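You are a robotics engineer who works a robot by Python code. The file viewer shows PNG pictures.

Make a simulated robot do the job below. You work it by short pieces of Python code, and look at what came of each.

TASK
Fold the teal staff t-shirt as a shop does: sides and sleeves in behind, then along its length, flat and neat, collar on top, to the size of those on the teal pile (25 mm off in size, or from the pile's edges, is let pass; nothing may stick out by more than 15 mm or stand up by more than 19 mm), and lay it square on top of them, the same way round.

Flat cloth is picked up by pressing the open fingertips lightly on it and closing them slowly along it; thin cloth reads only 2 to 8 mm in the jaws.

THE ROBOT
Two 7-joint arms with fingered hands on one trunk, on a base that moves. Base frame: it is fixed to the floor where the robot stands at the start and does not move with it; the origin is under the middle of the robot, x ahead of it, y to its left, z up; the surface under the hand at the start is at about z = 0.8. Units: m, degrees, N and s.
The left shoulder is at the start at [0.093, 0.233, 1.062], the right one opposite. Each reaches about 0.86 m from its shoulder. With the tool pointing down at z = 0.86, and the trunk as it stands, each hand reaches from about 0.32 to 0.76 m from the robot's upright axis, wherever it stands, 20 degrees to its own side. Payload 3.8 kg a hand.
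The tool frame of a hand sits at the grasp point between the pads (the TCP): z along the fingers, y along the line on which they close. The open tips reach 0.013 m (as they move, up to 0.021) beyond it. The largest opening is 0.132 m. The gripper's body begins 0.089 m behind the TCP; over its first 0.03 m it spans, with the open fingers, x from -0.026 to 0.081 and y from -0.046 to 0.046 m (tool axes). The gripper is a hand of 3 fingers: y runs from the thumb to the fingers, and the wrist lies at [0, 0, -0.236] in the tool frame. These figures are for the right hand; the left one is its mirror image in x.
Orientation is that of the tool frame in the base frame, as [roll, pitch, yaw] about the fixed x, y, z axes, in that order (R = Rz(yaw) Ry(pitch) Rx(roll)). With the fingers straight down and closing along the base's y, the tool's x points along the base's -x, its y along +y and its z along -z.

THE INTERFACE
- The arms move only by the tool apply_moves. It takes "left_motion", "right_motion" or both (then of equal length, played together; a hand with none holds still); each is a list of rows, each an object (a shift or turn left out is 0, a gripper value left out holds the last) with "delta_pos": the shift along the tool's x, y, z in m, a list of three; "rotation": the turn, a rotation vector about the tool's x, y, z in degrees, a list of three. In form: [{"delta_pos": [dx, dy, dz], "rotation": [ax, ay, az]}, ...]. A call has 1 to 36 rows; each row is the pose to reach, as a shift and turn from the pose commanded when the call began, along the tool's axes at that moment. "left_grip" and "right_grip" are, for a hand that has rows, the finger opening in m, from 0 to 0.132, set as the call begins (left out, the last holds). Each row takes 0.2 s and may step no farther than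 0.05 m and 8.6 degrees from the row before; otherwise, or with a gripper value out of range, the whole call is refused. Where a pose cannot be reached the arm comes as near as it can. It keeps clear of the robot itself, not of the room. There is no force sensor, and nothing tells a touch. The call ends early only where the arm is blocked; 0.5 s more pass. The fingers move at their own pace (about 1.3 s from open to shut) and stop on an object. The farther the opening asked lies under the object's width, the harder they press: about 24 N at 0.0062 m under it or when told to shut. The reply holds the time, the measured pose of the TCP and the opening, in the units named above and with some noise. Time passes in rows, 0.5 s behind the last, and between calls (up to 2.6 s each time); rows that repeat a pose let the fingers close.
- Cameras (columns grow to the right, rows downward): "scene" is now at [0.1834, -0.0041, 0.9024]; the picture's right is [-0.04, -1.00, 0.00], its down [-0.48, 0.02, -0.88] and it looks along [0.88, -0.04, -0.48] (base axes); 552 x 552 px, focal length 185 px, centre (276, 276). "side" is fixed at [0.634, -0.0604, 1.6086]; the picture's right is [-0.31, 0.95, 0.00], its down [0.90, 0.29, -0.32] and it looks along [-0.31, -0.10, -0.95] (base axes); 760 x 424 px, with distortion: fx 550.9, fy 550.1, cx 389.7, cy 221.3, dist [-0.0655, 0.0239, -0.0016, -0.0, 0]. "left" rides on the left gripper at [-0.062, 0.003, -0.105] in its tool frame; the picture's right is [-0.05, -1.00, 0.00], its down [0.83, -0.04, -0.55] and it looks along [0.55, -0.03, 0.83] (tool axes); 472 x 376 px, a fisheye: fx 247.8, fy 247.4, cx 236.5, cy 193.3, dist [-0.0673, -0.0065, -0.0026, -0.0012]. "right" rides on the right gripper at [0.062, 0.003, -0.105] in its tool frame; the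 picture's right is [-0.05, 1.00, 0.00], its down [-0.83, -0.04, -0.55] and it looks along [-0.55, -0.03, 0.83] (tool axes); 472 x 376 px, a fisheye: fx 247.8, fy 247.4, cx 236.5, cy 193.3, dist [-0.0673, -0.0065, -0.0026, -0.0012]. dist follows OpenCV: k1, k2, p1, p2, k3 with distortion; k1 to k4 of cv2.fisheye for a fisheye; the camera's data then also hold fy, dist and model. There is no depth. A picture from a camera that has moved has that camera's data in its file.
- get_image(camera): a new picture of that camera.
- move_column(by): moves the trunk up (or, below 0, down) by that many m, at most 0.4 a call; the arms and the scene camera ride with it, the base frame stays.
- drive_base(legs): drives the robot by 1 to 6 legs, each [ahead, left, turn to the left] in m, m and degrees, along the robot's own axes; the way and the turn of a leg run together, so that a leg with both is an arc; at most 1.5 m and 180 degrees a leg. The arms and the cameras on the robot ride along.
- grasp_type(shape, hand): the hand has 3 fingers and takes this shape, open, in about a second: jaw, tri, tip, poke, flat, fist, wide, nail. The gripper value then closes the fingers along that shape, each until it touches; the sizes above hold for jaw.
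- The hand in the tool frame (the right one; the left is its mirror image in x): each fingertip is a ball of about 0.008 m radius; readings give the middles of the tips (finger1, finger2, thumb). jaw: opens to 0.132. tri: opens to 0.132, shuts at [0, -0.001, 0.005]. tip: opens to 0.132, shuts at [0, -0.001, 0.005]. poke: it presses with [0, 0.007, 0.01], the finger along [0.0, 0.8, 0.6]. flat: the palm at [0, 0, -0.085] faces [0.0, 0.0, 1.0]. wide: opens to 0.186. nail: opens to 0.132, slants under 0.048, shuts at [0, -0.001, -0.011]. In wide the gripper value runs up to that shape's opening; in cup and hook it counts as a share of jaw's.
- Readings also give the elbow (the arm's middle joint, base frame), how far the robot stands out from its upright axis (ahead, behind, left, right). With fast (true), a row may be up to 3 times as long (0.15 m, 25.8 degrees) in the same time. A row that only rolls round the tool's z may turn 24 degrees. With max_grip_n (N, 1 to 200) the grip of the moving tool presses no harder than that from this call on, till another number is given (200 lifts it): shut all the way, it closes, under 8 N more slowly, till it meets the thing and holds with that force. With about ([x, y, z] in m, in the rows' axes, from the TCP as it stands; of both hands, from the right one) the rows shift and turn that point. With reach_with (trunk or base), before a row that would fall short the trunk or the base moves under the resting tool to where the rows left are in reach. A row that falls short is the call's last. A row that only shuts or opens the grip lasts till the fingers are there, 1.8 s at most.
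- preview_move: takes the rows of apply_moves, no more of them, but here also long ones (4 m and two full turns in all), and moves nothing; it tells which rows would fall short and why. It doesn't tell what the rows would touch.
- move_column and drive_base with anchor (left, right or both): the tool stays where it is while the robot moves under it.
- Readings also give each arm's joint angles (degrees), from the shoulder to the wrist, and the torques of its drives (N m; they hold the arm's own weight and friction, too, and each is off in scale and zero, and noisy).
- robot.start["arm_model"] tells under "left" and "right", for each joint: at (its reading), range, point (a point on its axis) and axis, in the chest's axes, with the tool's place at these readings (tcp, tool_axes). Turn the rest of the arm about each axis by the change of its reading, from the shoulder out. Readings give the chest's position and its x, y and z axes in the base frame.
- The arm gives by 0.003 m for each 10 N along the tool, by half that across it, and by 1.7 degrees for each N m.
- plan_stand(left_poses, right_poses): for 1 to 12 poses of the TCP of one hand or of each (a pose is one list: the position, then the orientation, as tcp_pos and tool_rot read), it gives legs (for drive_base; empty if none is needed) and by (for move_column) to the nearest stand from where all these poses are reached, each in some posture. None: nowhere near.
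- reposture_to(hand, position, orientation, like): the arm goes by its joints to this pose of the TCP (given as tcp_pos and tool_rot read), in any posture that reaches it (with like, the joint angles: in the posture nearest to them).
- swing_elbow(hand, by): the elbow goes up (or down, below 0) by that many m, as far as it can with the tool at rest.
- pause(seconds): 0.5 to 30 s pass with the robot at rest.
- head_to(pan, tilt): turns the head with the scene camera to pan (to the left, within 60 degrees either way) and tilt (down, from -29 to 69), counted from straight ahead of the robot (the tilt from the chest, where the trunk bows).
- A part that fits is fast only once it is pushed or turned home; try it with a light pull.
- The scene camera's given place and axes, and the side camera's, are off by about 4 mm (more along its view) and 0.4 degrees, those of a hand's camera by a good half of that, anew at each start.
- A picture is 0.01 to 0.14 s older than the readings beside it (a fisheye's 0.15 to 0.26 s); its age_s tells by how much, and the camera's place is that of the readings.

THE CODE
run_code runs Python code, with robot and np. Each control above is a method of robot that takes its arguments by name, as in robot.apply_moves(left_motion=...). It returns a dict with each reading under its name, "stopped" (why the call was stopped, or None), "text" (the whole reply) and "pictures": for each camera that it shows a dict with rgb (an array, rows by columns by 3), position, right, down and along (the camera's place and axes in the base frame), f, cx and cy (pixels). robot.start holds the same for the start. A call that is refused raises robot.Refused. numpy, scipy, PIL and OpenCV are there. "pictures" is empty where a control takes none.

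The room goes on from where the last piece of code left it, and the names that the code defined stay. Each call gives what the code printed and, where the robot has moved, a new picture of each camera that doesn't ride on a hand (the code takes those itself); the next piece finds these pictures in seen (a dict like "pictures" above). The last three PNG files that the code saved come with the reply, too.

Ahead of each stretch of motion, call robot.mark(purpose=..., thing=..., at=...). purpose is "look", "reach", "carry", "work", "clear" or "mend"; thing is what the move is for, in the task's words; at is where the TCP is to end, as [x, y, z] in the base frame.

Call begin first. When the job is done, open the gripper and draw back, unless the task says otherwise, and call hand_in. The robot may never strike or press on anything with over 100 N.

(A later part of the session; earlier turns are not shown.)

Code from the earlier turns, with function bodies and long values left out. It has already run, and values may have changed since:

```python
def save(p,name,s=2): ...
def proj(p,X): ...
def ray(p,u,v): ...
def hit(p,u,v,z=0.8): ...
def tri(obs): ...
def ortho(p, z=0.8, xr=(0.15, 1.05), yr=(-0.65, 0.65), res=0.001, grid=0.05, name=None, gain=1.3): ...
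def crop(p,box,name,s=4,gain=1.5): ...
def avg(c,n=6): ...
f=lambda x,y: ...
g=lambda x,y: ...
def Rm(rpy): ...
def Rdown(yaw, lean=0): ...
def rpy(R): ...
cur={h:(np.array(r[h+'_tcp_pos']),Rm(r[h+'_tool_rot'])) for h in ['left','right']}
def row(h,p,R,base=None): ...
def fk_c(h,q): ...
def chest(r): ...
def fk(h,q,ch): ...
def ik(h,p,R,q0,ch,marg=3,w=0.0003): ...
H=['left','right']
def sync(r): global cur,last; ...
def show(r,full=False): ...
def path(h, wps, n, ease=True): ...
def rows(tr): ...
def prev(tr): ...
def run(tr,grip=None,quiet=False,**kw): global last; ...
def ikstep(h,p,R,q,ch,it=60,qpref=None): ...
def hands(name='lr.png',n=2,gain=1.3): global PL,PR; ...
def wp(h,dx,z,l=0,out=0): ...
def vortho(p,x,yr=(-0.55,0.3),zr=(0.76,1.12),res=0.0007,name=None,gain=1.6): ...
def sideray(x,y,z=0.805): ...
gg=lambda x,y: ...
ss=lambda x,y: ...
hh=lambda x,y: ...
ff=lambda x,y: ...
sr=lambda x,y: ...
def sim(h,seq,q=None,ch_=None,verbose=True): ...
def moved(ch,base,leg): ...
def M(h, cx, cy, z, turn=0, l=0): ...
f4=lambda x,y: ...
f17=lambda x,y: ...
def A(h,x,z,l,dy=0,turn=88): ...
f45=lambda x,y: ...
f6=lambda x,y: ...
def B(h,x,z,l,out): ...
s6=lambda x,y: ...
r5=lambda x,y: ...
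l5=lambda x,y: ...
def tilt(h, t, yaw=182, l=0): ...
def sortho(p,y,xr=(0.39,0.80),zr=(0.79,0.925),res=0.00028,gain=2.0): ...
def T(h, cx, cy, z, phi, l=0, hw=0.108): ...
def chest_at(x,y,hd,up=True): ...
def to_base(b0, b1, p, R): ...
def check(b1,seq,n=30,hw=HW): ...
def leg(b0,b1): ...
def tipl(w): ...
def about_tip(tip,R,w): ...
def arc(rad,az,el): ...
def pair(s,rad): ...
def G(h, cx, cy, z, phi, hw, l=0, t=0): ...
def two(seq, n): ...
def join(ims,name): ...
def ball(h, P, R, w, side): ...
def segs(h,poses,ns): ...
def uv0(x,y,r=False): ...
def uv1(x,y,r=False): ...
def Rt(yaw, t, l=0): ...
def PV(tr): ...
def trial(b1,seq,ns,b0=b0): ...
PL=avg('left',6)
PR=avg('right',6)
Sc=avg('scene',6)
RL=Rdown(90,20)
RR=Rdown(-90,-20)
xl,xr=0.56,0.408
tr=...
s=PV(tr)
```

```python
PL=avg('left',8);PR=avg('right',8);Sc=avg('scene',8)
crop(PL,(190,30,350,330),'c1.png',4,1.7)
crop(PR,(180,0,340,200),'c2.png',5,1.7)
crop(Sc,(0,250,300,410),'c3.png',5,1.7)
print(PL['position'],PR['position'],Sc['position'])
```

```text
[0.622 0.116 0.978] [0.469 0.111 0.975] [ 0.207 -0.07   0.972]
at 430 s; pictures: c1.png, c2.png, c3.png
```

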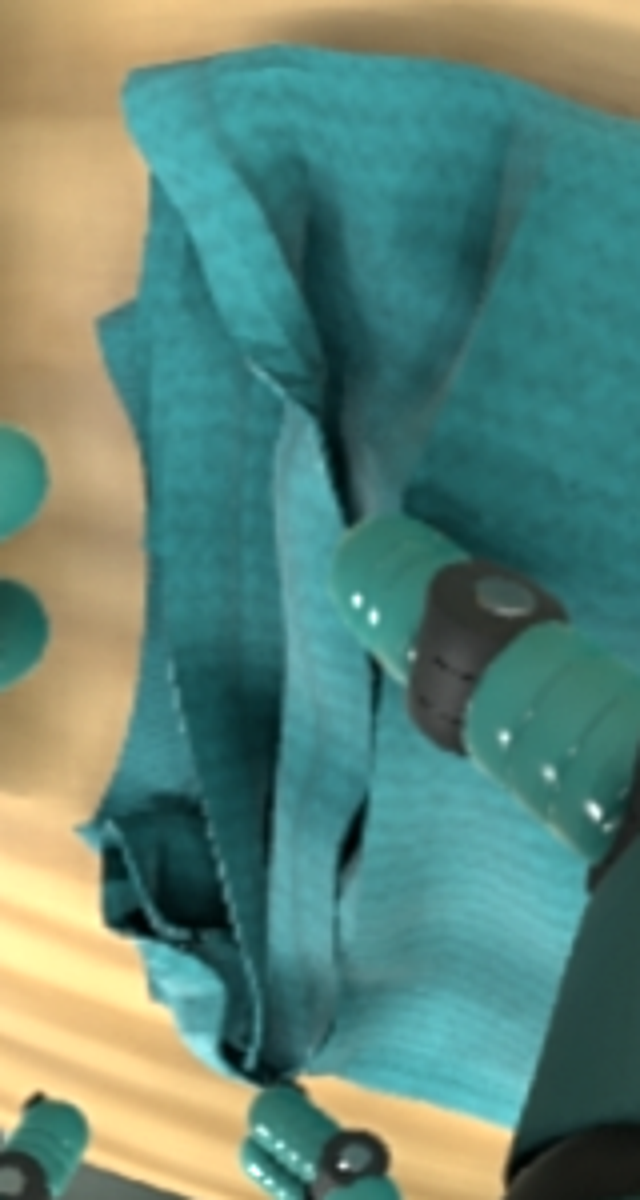

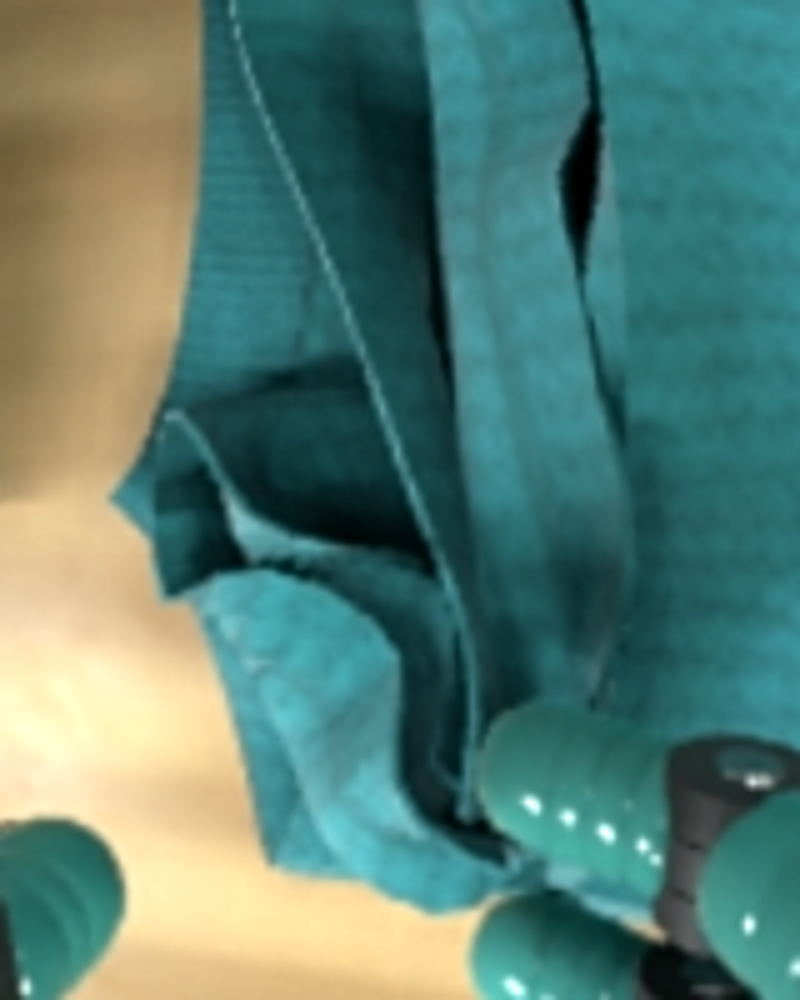

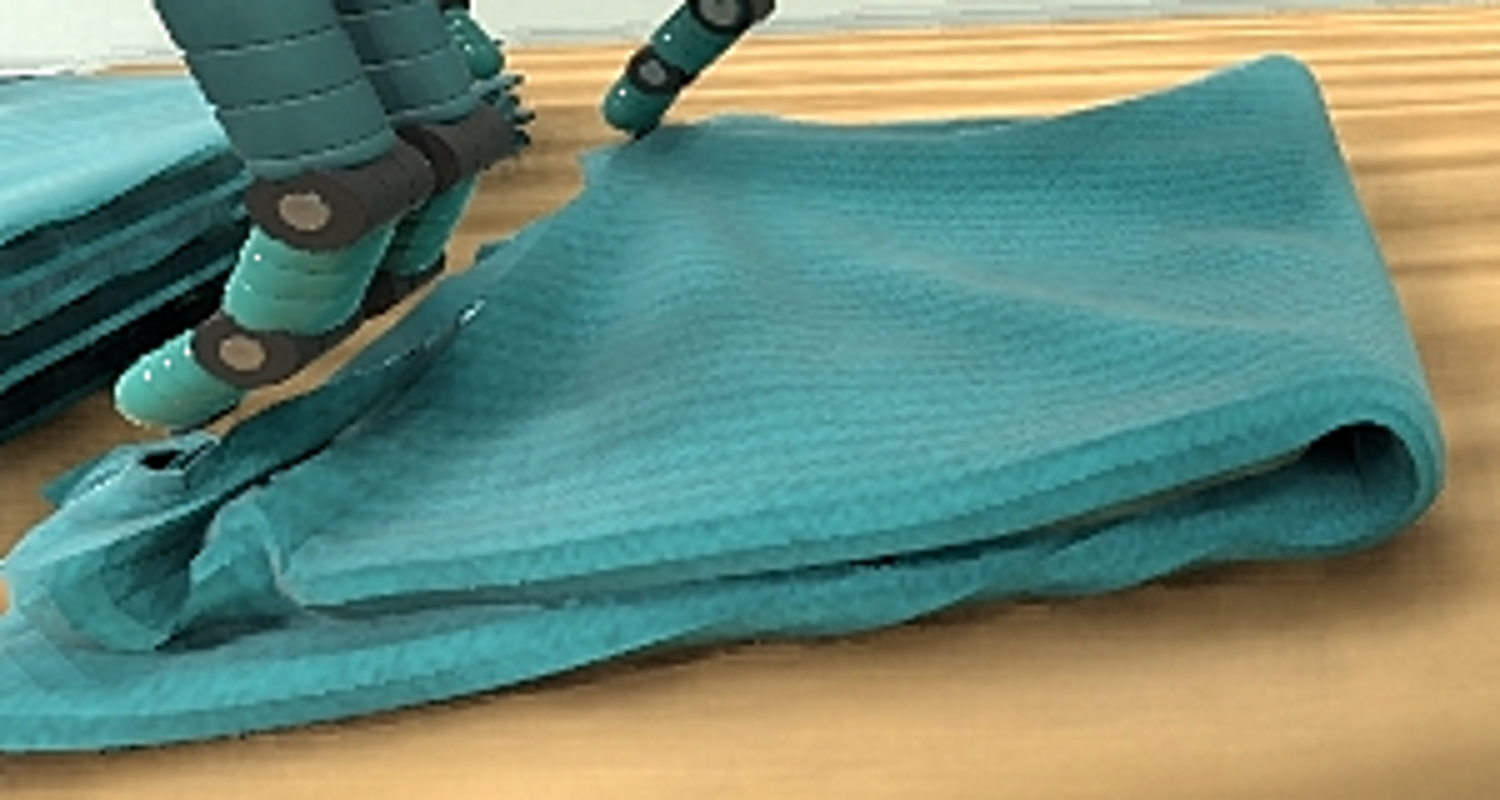

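```python
def onx(p,u,v,x):
    d=ray(p,u,v); return p['position']+d*(x-p['position'][0])/d[0]
print(onx(Sc,274,325,0.365),onx(Sc,268,360,0.365),onx(Sc,140,357,0.372),onx(Sc,150,376,0.372),onx(Sc,60,364,0.375),onx(Sc,40,391,0.375))
for t in (0,-12):
    RL=Rt(90,t,20); RR=Rdown(0,0)
    tr={'left':segs('left',[ball('left',(0.45,0.10,0.87),RL,0.036,-1),ball('left',(0.402,0.095,0.85),RL,0.036,-1),ball('left',(0.402,0.10,0.823),RL,0.036,-1),ball('left',(0.402,0.11,0.822),RL,0.036,-1)],[8,4,3,8]),
        'right':segs('right',[((0.47,-0.03,0.89),Rdown(-30,0)),((0.495,-0.07,0.85),RR),((0.495,-0.07,0.819),RR),((0.495,-0.15,0.819),RR)],[8,4,3,8])}
    print(t,PV(tr))
```

```text
[ 0.365 -0.102  0.86 ] [ 0.365 -0.095  0.816] [0.372 0.028 0.838] [0.372 0.025 0.813] [0.375 0.093 0.84 ] [0.375 0.118 0.813]
0 left hand would fall short: row 4, 5 (row 4: the arm would meet the other arm; short by 0.01 m and 0.0 degrees; the last pose is in reach with the trunk moved by -0.25 m; with reach_with the robot looks for a place from which the rows are in reach) | right hand would fall short: row 4, 5 (row 4: the arm would meet the other arm; short by 0.009 m and 3.0 degrees; another posture of the arm reaches 
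-12 left hand would fall short: row 6, 7, 8 (row 6: the arm would meet the other arm; short by 0.008 m and 1.0 degrees; the last pose is in reach with the trunk moved by -0.25 m; with reach_with the robot looks for a place from which the rows are in reach)
at 430 s; pictures: scene, side
```

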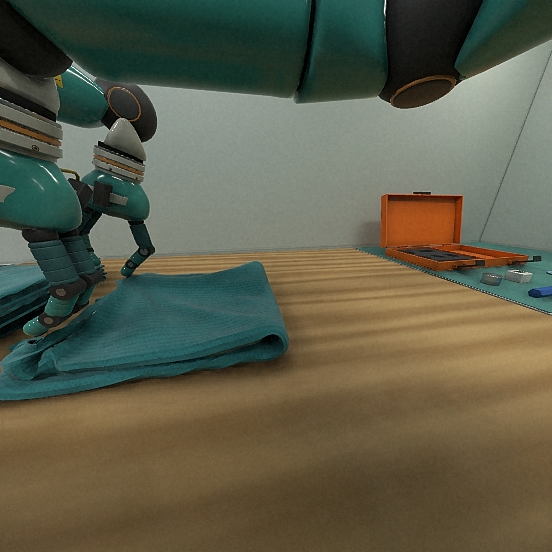

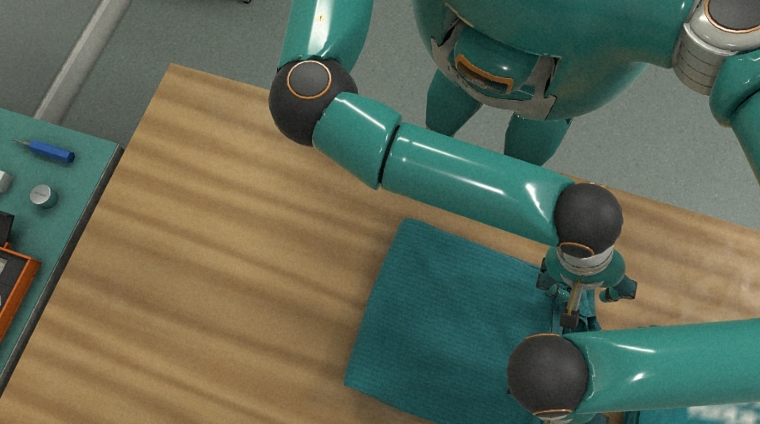

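```python
RR=Rdown(180,0)
for t in (0,-10):
    RL=Rt(90,t,20)
    tr={'left':segs('left',[ball('left',(0.55,0.135,0.875),RL,0.036,-1),ball('left',(0.46,0.11,0.87),RL,0.036,-1),ball('left',(0.402,0.095,0.85),RL,0.036,-1),ball('left',(0.402,0.10,0.823),RL,0.036,-1),ball('left',(0.402,0.11,0.822),RL,0.036,-1)],[5,5,4,3,8]),
        'right':segs('right',[((0.42,0.02,0.90),Rdown(-125,-8)),((0.47,-0.06,0.885),Rdown(-165,0)),((0.495,-0.065,0.85),RR),((0.495,-0.065,0.819),RR),((0.495,-0.15,0.819),RR)],[5,5,4,3,8])}
    print(t,PV(tr))
```

```text
0 OK
-10 OK
at 430 s; pictures: scene, side
```

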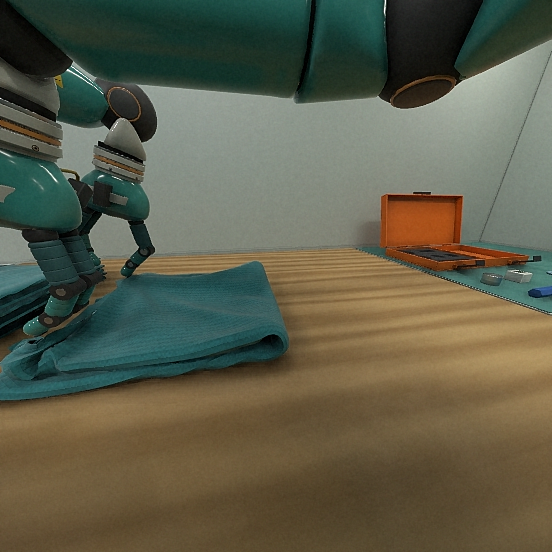

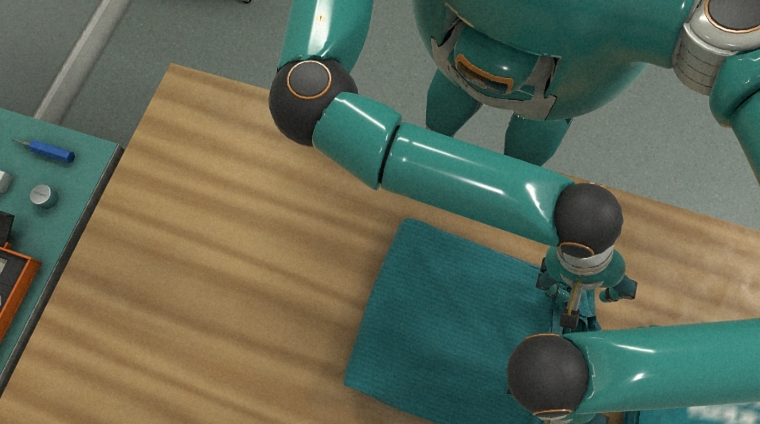

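```python
robot.mark(purpose='reach',thing='folded teal t-shirt (pin it) and its curled hem',at=[0.495,-0.055,0.82])
RR=Rdown(180,0); RL=Rt(90,0,20)
tr={'left':segs('left',[ball('left',(0.55,0.13,0.875),RL,0.036,-1),ball('left',(0.46,0.11,0.87),RL,0.036,-1),ball('left',(0.404,0.095,0.858),RL,0.036,-1),ball('left',(0.404,0.095,0.84),RL,0.036,-1)],[6,6,3,4]),
    'right':segs('right',[((0.42,0.02,0.90),Rdown(-125,-8)),((0.48,-0.05,0.885),Rdown(-165,0)),((0.495,-0.055,0.86),RR),((0.495,-0.055,0.8195),RR)],[6,6,3,4])}
s=PV(tr); print(s)
if s=='OK':
    r=run(tr,grip={'right':0.12})
    hands('lr.png',3)
    ortho(PL,0.825,(0.33,0.68),(-0.1,0.25),0.0005,0.05,'ol.png',1.5)
```

```text
OK
t 434.2 stopped None base [0.0168, -0.0317, -12.2] chest [0.0515, -0.0371, 1.0988]
  left [0.4036, 0.1187, 0.8547] [159.9, -0.2, 179.9] w 0.0357 err [-0.4  0.5 -0.8]
     q [105.3, 68.2, -82.1, 134.0, -88.0, 98.7, 11.3] tq [10.95, 4.44, 4.03, 0.56, -0.02, 0.37, -0.02] tips [[-0.0118, 0.0258, 0.0048], [0.0116, 0.0259, 0.0067], [0.0003, -0.0275, 0.0038]]
  right [0.4953, -0.0546, 0.8206] [179.7, 0.0, -89.9] w 0.1193 err [0.3 0.4 1.1]
     q [114.7, 25.3, -85.9, 83.2, -86.4, 79.0, 69.8] tq [12.29, 3.69, 6.71, -0.67, 0.02, 0.23, -0.1] tips [[0.012, 0.0685, 0.0055], [-0.0124, 0.0684, 0.0052], [0.0006, -0.0688, 0.0041]]
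at 434 s; pictures: scene, side, lr.png, ol.png
```

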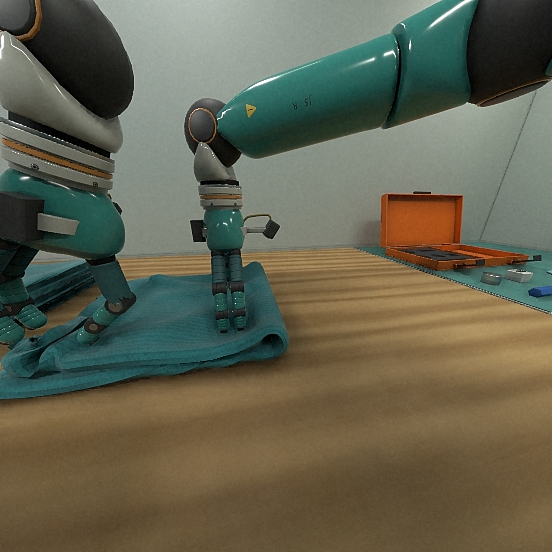

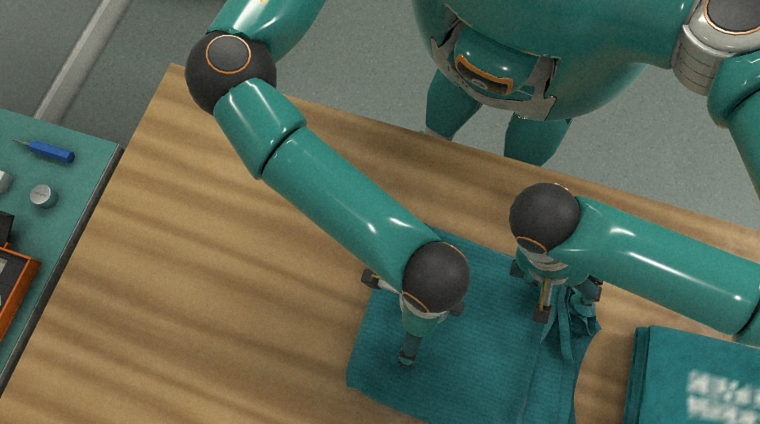

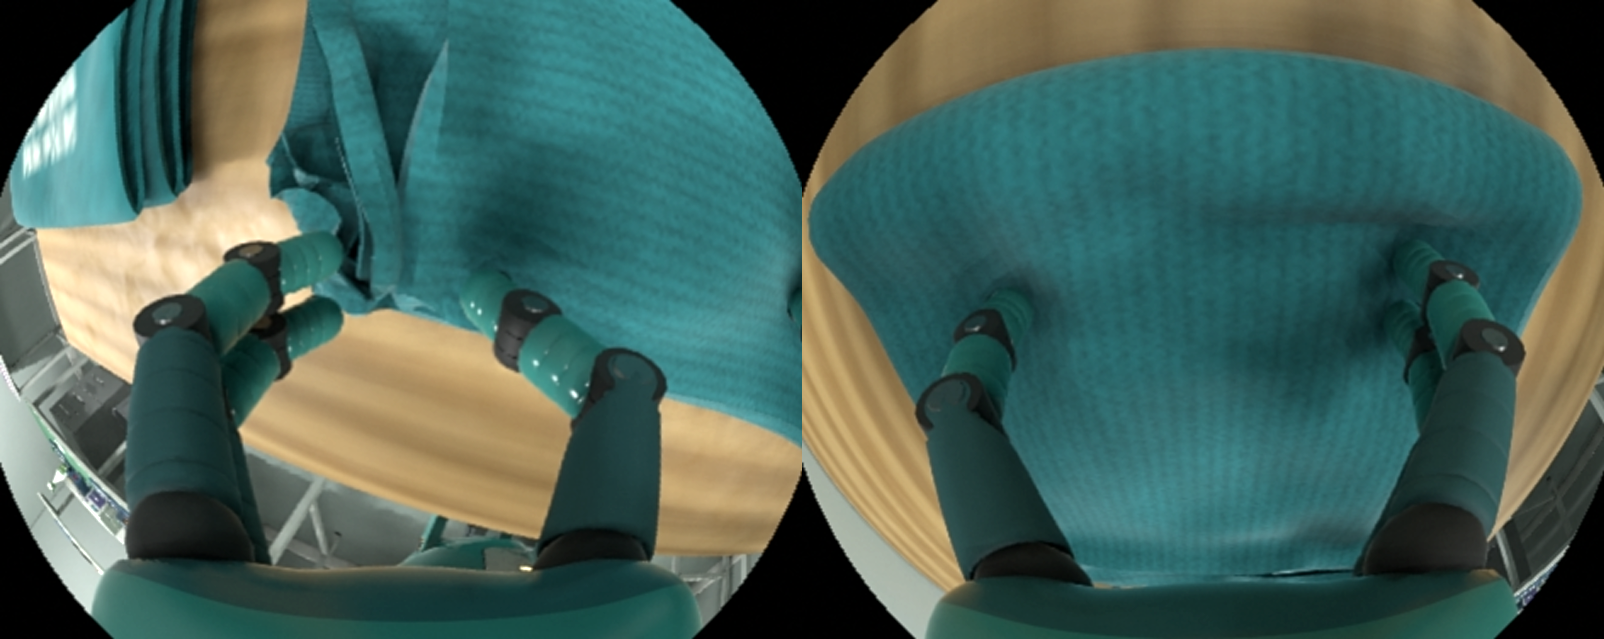

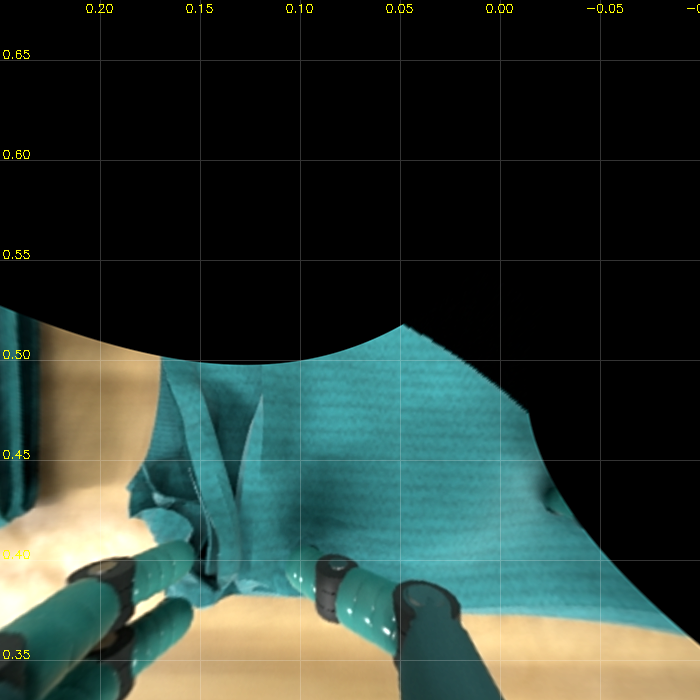

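```python
robot.mark(purpose='work',thing='curled hem corner of the teal t-shirt',at=[0.495,-0.135,0.8185])
tr={'left':segs('left',[ball('left',(0.403,0.10,0.8265),RL,0.036,-1),ball('left',(0.403,0.105,0.8235),RL,0.036,-1),ball('left',(0.403,0.11,0.822),RL,0.036,-1),ball('left',(0.405,0.112,0.862),RL,0.036,-1)],[2,5,5,3]),
    'right':segs('right',[((0.495,-0.055,0.8183),RR),((0.495,-0.095,0.8183),RR),((0.495,-0.135,0.8183),RR),((0.495,-0.135,0.8183),RR)],[2,5,5,3])}
s=PV(tr); print(s)
if s=='OK':
    r=run(tr)
    hands('lr.png',3); Sc=avg('scene',6)
    ortho(PL,0.82,(0.33,0.68),(-0.1,0.25),0.0005,0.05,'ol.png',1.5)
    crop(Sc,(0,230,400,410),'c3.png',4,1.6)
```

```text
OK
t 437.7 stopped None base [0.0168, -0.0317, -12.2] chest [0.0516, -0.0372, 1.0987]
  left [0.4049, 0.1345, 0.877] [160.4, 0.0, 180.0] w 0.0363 err [-0.1 -0.7 -0.5]
     q [106.4, 73.0, -79.5, 135.8, -85.2, 99.8, 8.7] tq [10.73, 5.34, 3.32, 0.5, 0.46, 1.56, -0.08] tips [[-0.0118, 0.0258, 0.0048], [0.0116, 0.0259, 0.0067], [0.0, -0.0278, 0.0047]]
  right [0.4952, -0.1325, 0.8204] [180.0, 0.3, -90.0] w 0.1186 err [0.2 2.5 2.1]
     q [112.1, 37.8, -86.1, 92.4, -87.5, 77.8, 66.4] tq [11.79, 5.45, 4.46, -0.78, -0.49, 1.11, -0.14] tips [[0.0121, 0.0665, 0.0052], [-0.0124, 0.0684, 0.0052], [0.0006, -0.0688, 0.0041]]
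at 438 s; pictures: scene, side, lr.png, ol.png, c3.png
```

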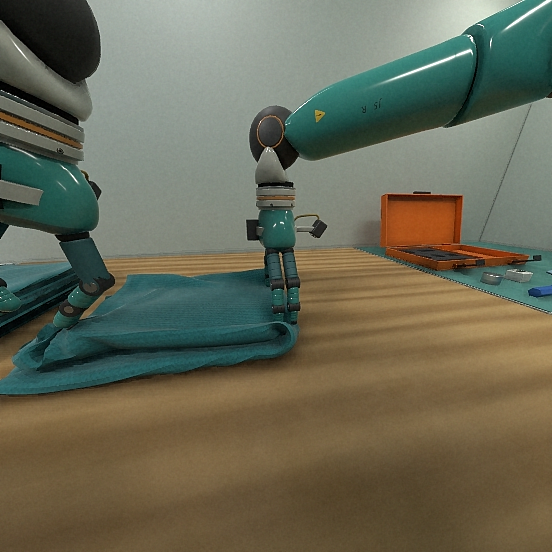

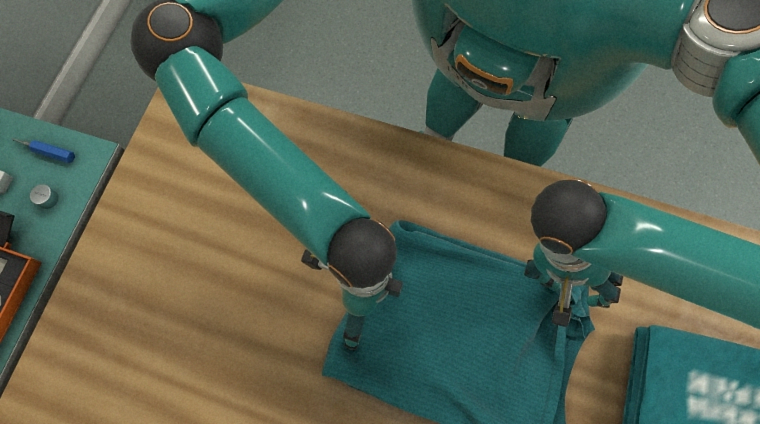

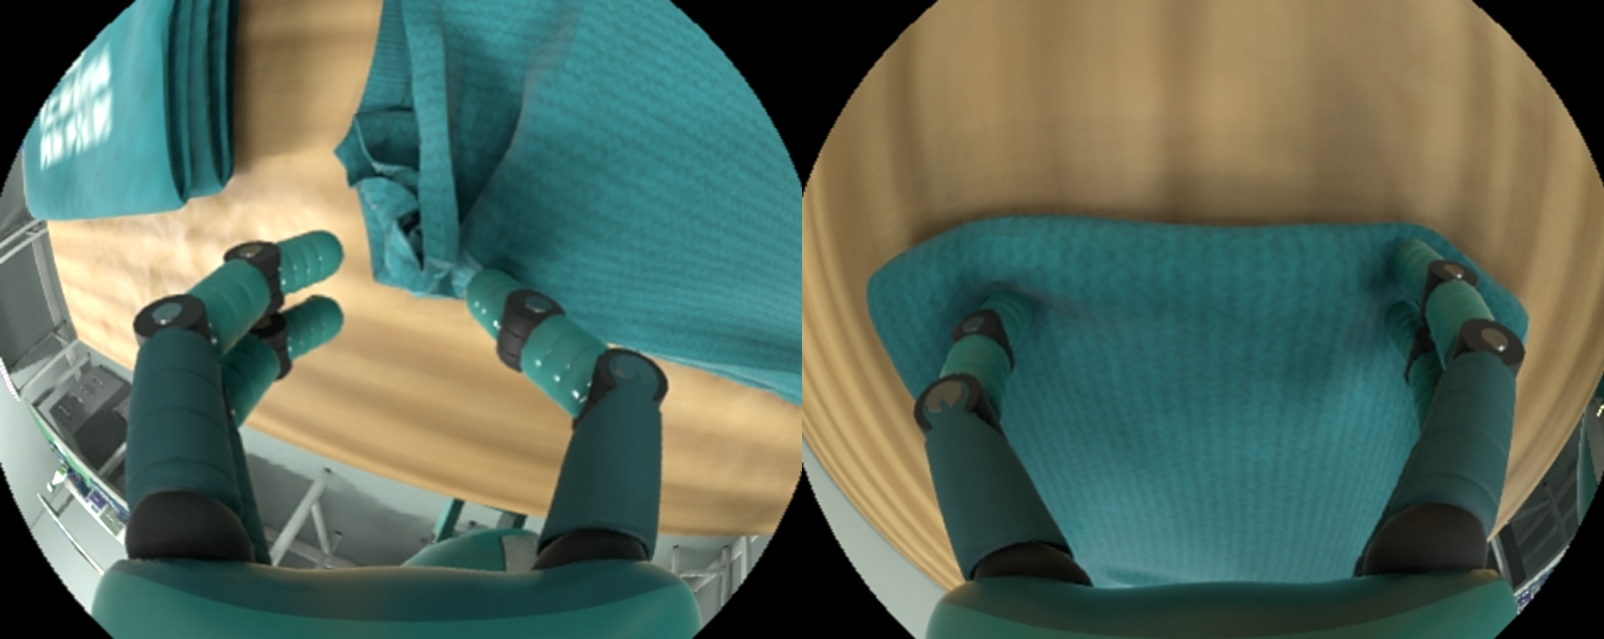

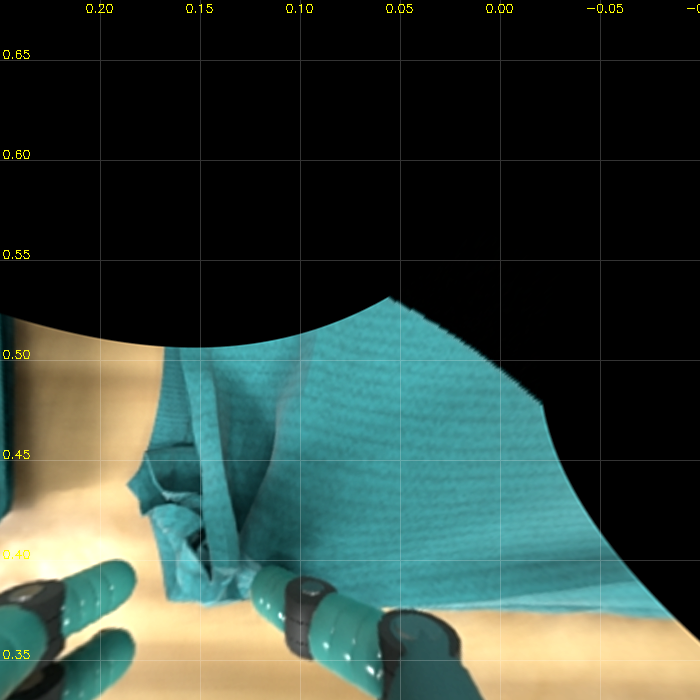

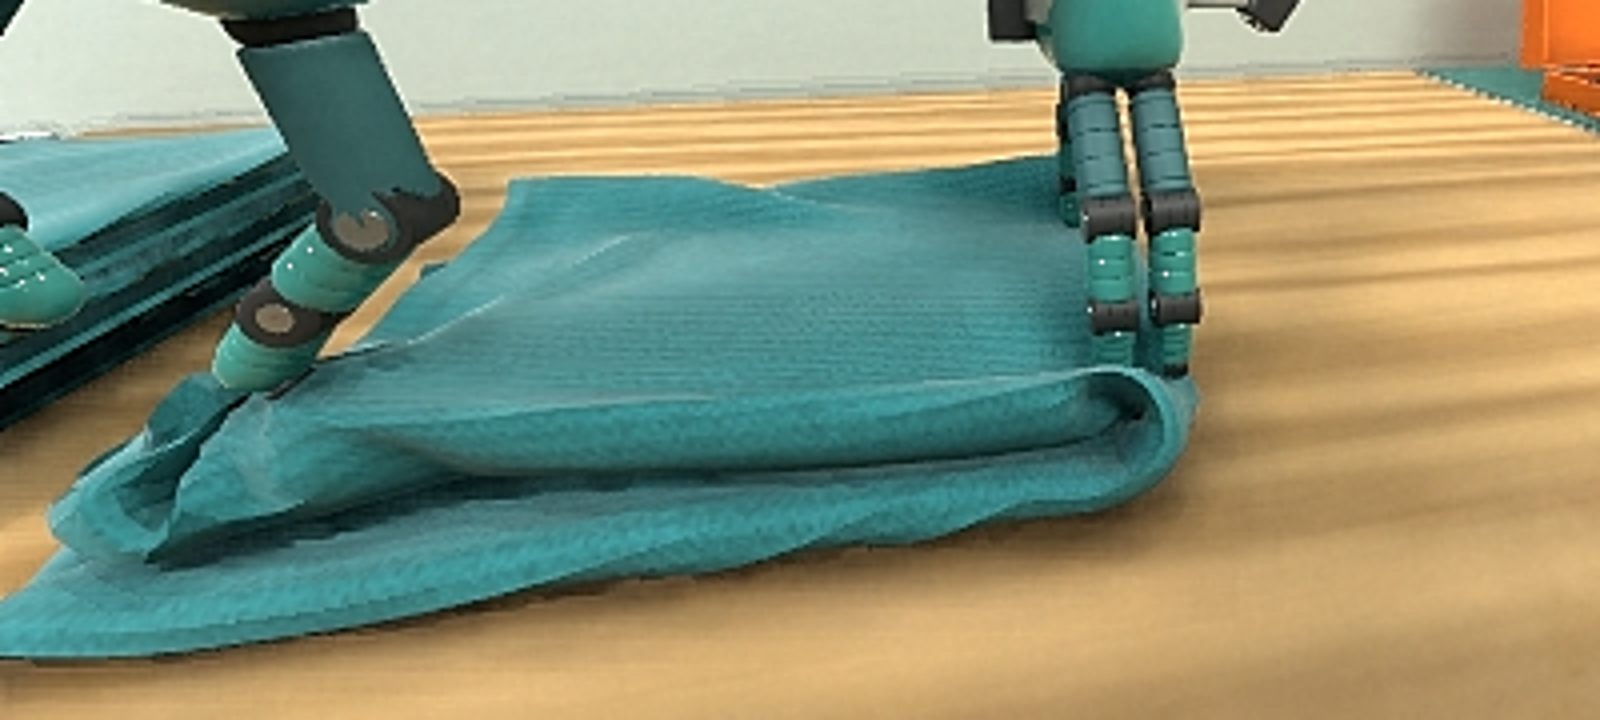

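```python
PL=avg('left',10);Sc=avg('scene',10);S=avg('side',8)
crop(PL,(200,110,330,210),'c1.png',9,1.9)
crop(Sc,(0,280,140,390),'c2.png',9,1.9)
crop(S,(510,240,630,360),'c3.png',8,2.0)
```

```text
at 438 s; pictures: c1.png, c2.png, c3.png
```

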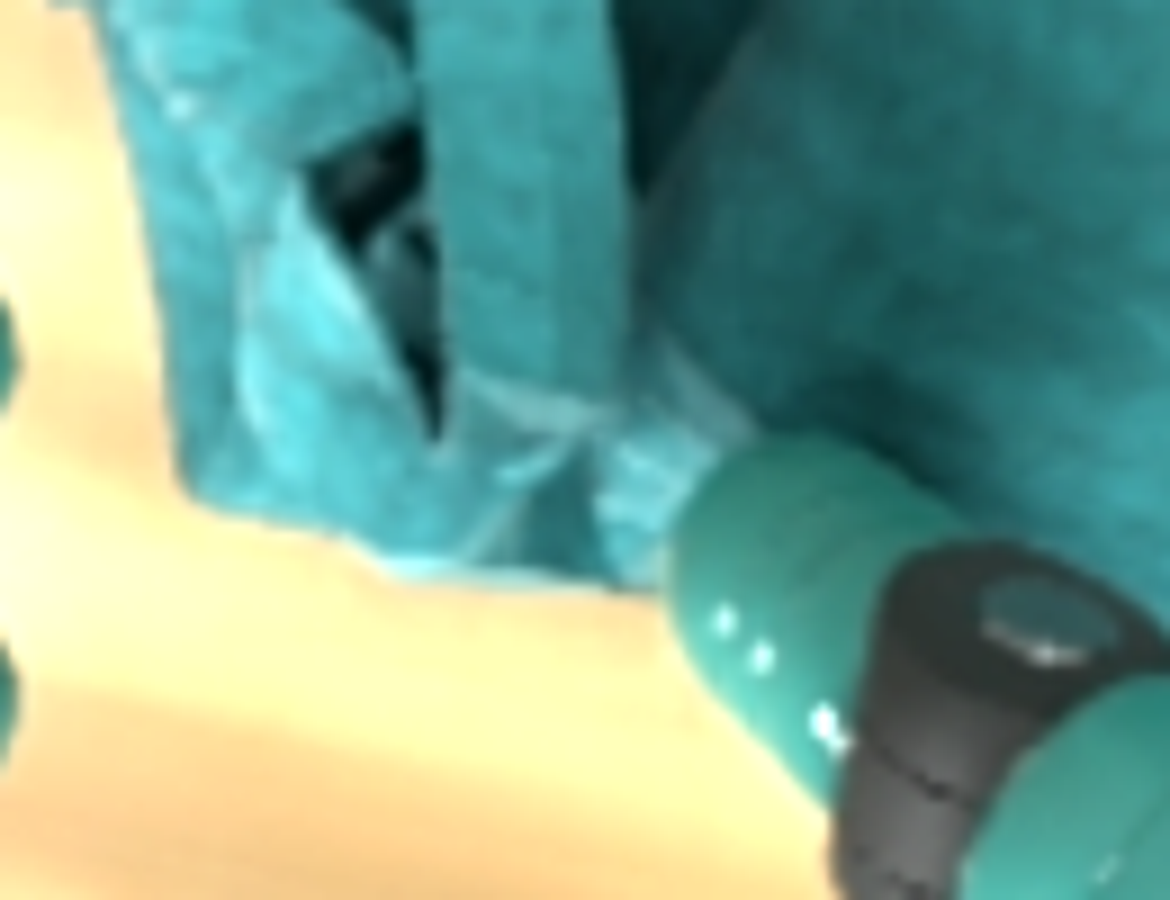

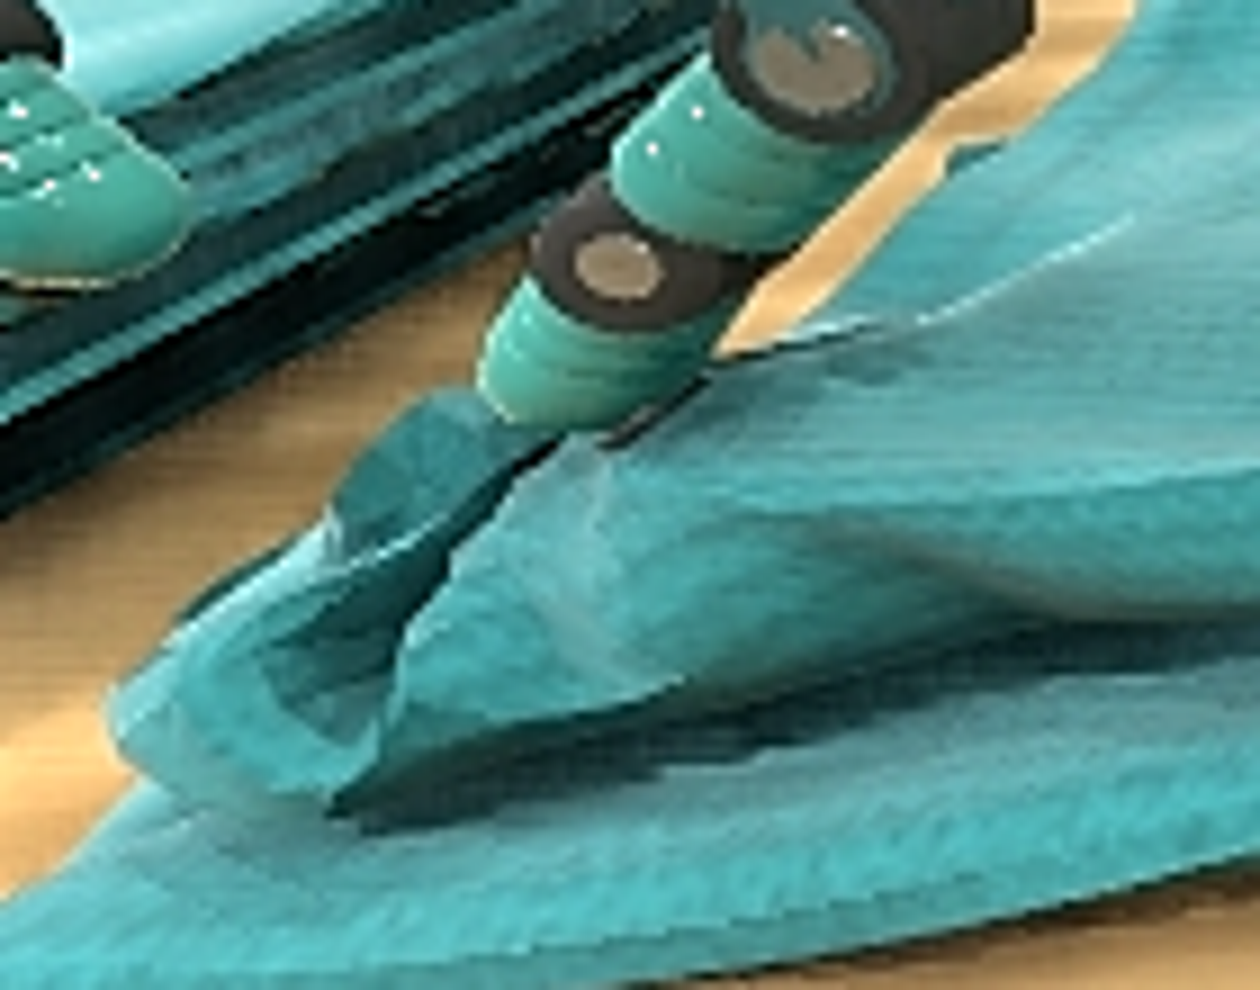

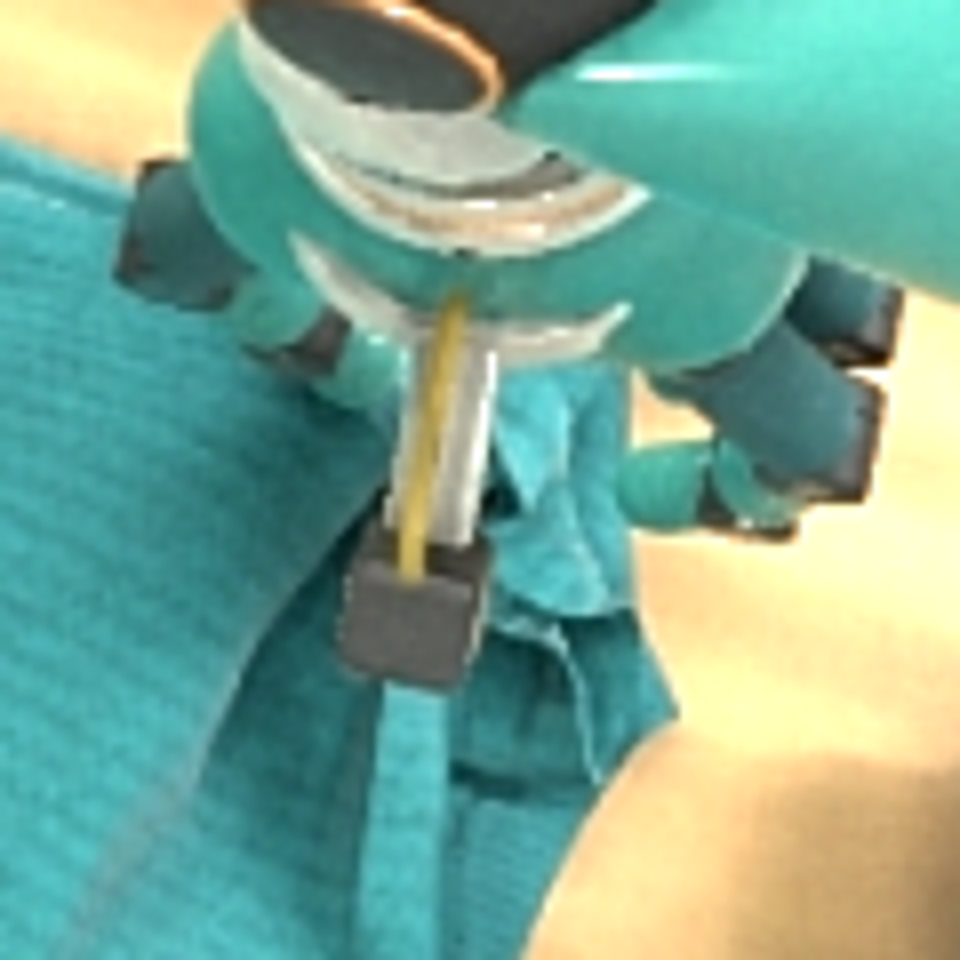

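```python
robot.mark(purpose='mend',thing='hem corner caught on the left thumb',at=[0.405,0.12,0.88])
tr={'left':segs('left',[ball('left',(0.405,0.097,0.862),Rt(90,0,14),0.036,-1),ball('left',(0.405,0.088,0.872),Rt(90,0,-15),0.036,-1)],[3,6]),
    'right':segs('right',[((0.495,-0.133,0.8185),RR),((0.495,-0.13,0.875),RR)],[3,6])}
s=PV(tr); print(s)
if s=='OK':
    r=run(tr)
    hands('lr.png',3); Sc=avg('scene',6)
    crop(Sc,(0,230,400,410),'c3.png',4,1.6)
```

```text
OK
t 440.0 stopped None base [0.0168, -0.0317, -12.2] chest [0.0518, -0.0372, 1.0987]
  left [0.4056, 0.1152, 0.8715] [-164.9, 0.4, -179.8] w 0.0344 err [ 0.6  0.3 -0.2]
     q [91.9, 99.5, -71.0, 142.1, -83.6, 61.7, -13.5] tq [6.81, 5.53, 4.05, 0.13, 0.09, -0.12, -0.08] tips [[-0.0118, 0.0258, 0.0048], [0.0116, 0.0259, 0.0067], [-0.0005, -0.0272, 0.0057]]
  right [0.4948, -0.1302, 0.8752] [-179.9, -0.1, -89.9] w 0.1206 err [-0.2 -0.2  0.2]
     q [116.6, 39.2, -83.0, 93.2, -83.3, 82.7, 66.4] tq [14.36, 4.25, 8.72, -0.67, 0.05, 0.19, -0.02] tips [[0.0118, 0.0688, 0.0054], [-0.0124, 0.0684, 0.0052], [-0.0003, -0.0694, 0.0048]]
at 440 s; pictures: scene, side, lr.png, c3.png
```

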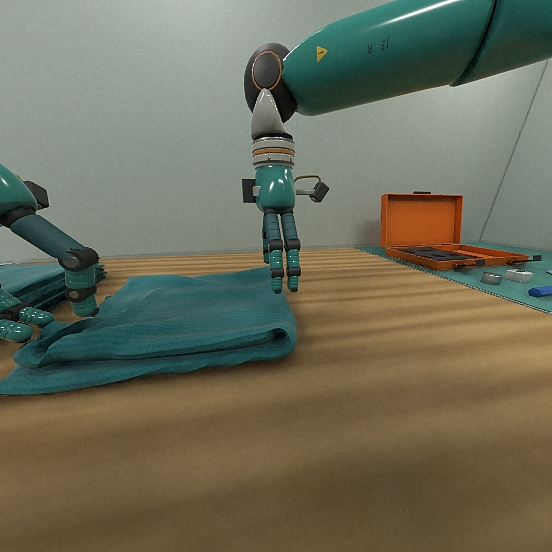

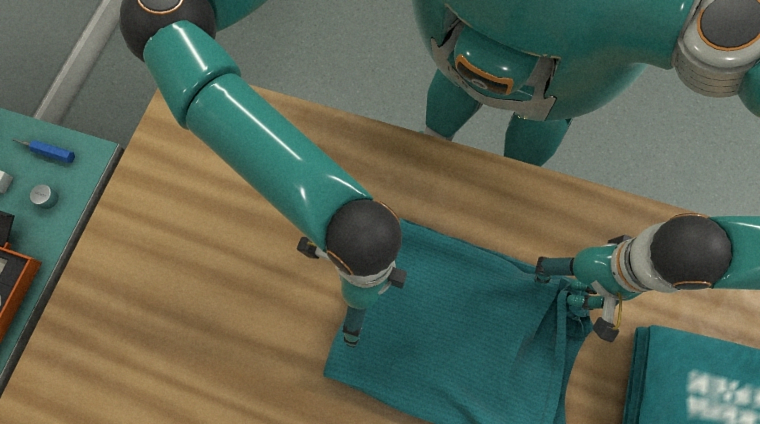

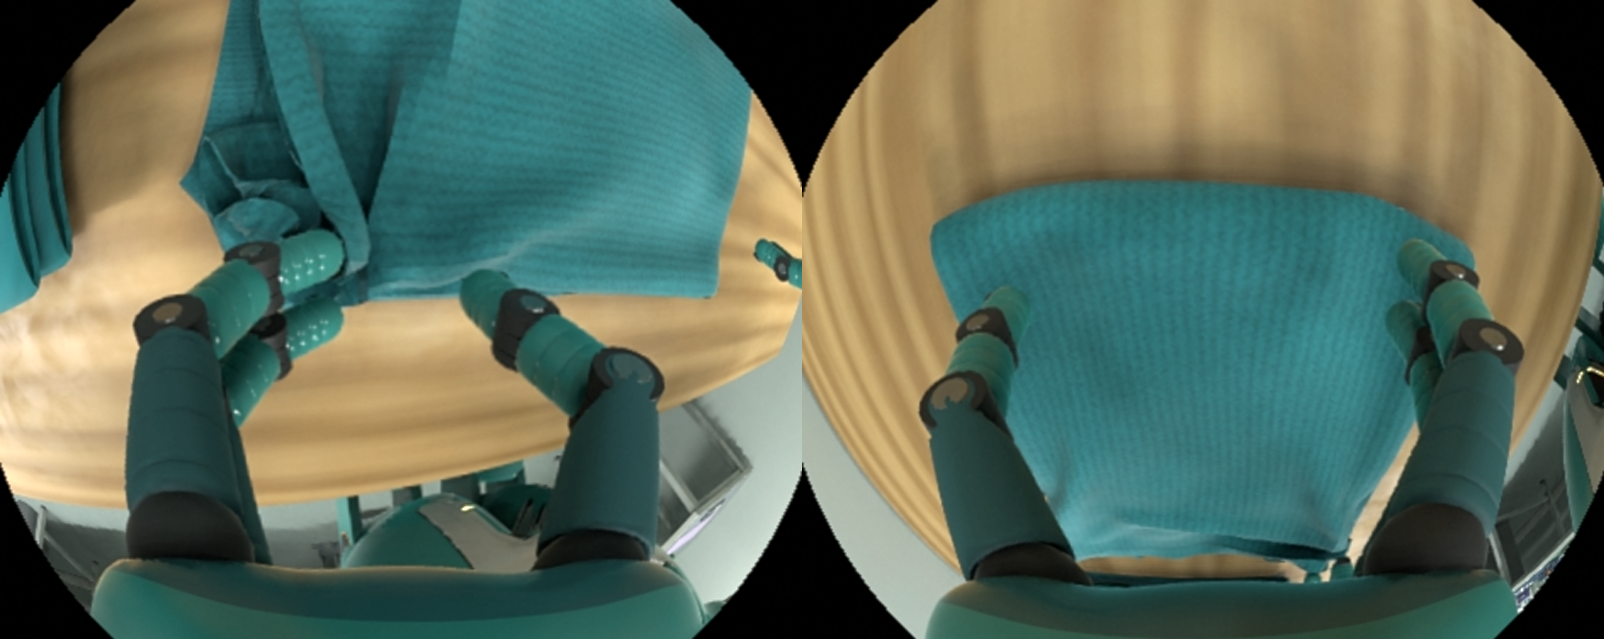

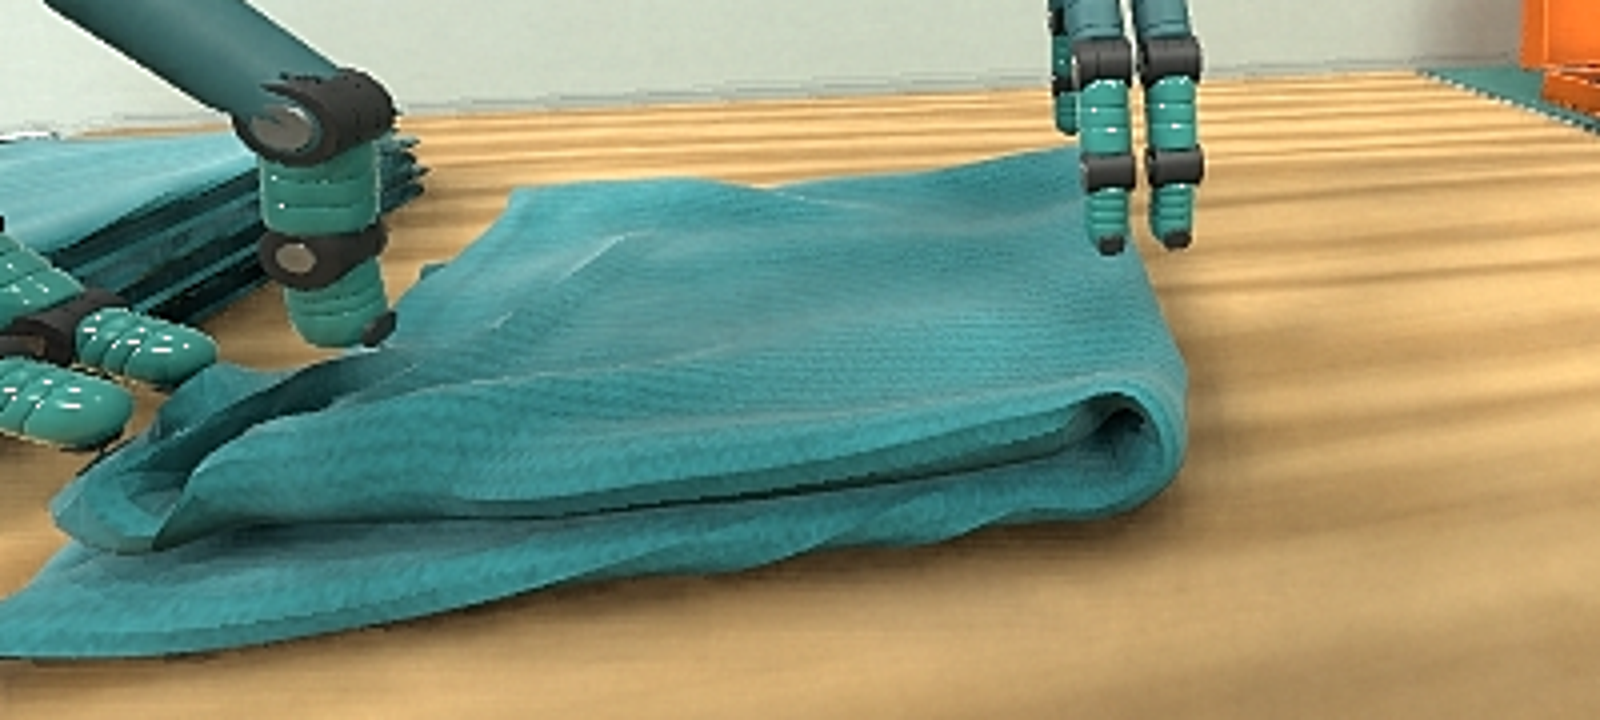

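```python
PL=avg('left',10);Sc=avg('scene',10);S=avg('side',8)
crop(PL,(90,20,260,200),'c1.png',6,1.8)
crop(Sc,(0,300,130,400),'c2.png',9,1.9)
ortho(S,0.82,(0.32,0.68),(-0.2,0.26),0.0004,0.05,'o.png',1.7)
```

```text
at 440 s; pictures: c1.png, c2.png, o.png
```

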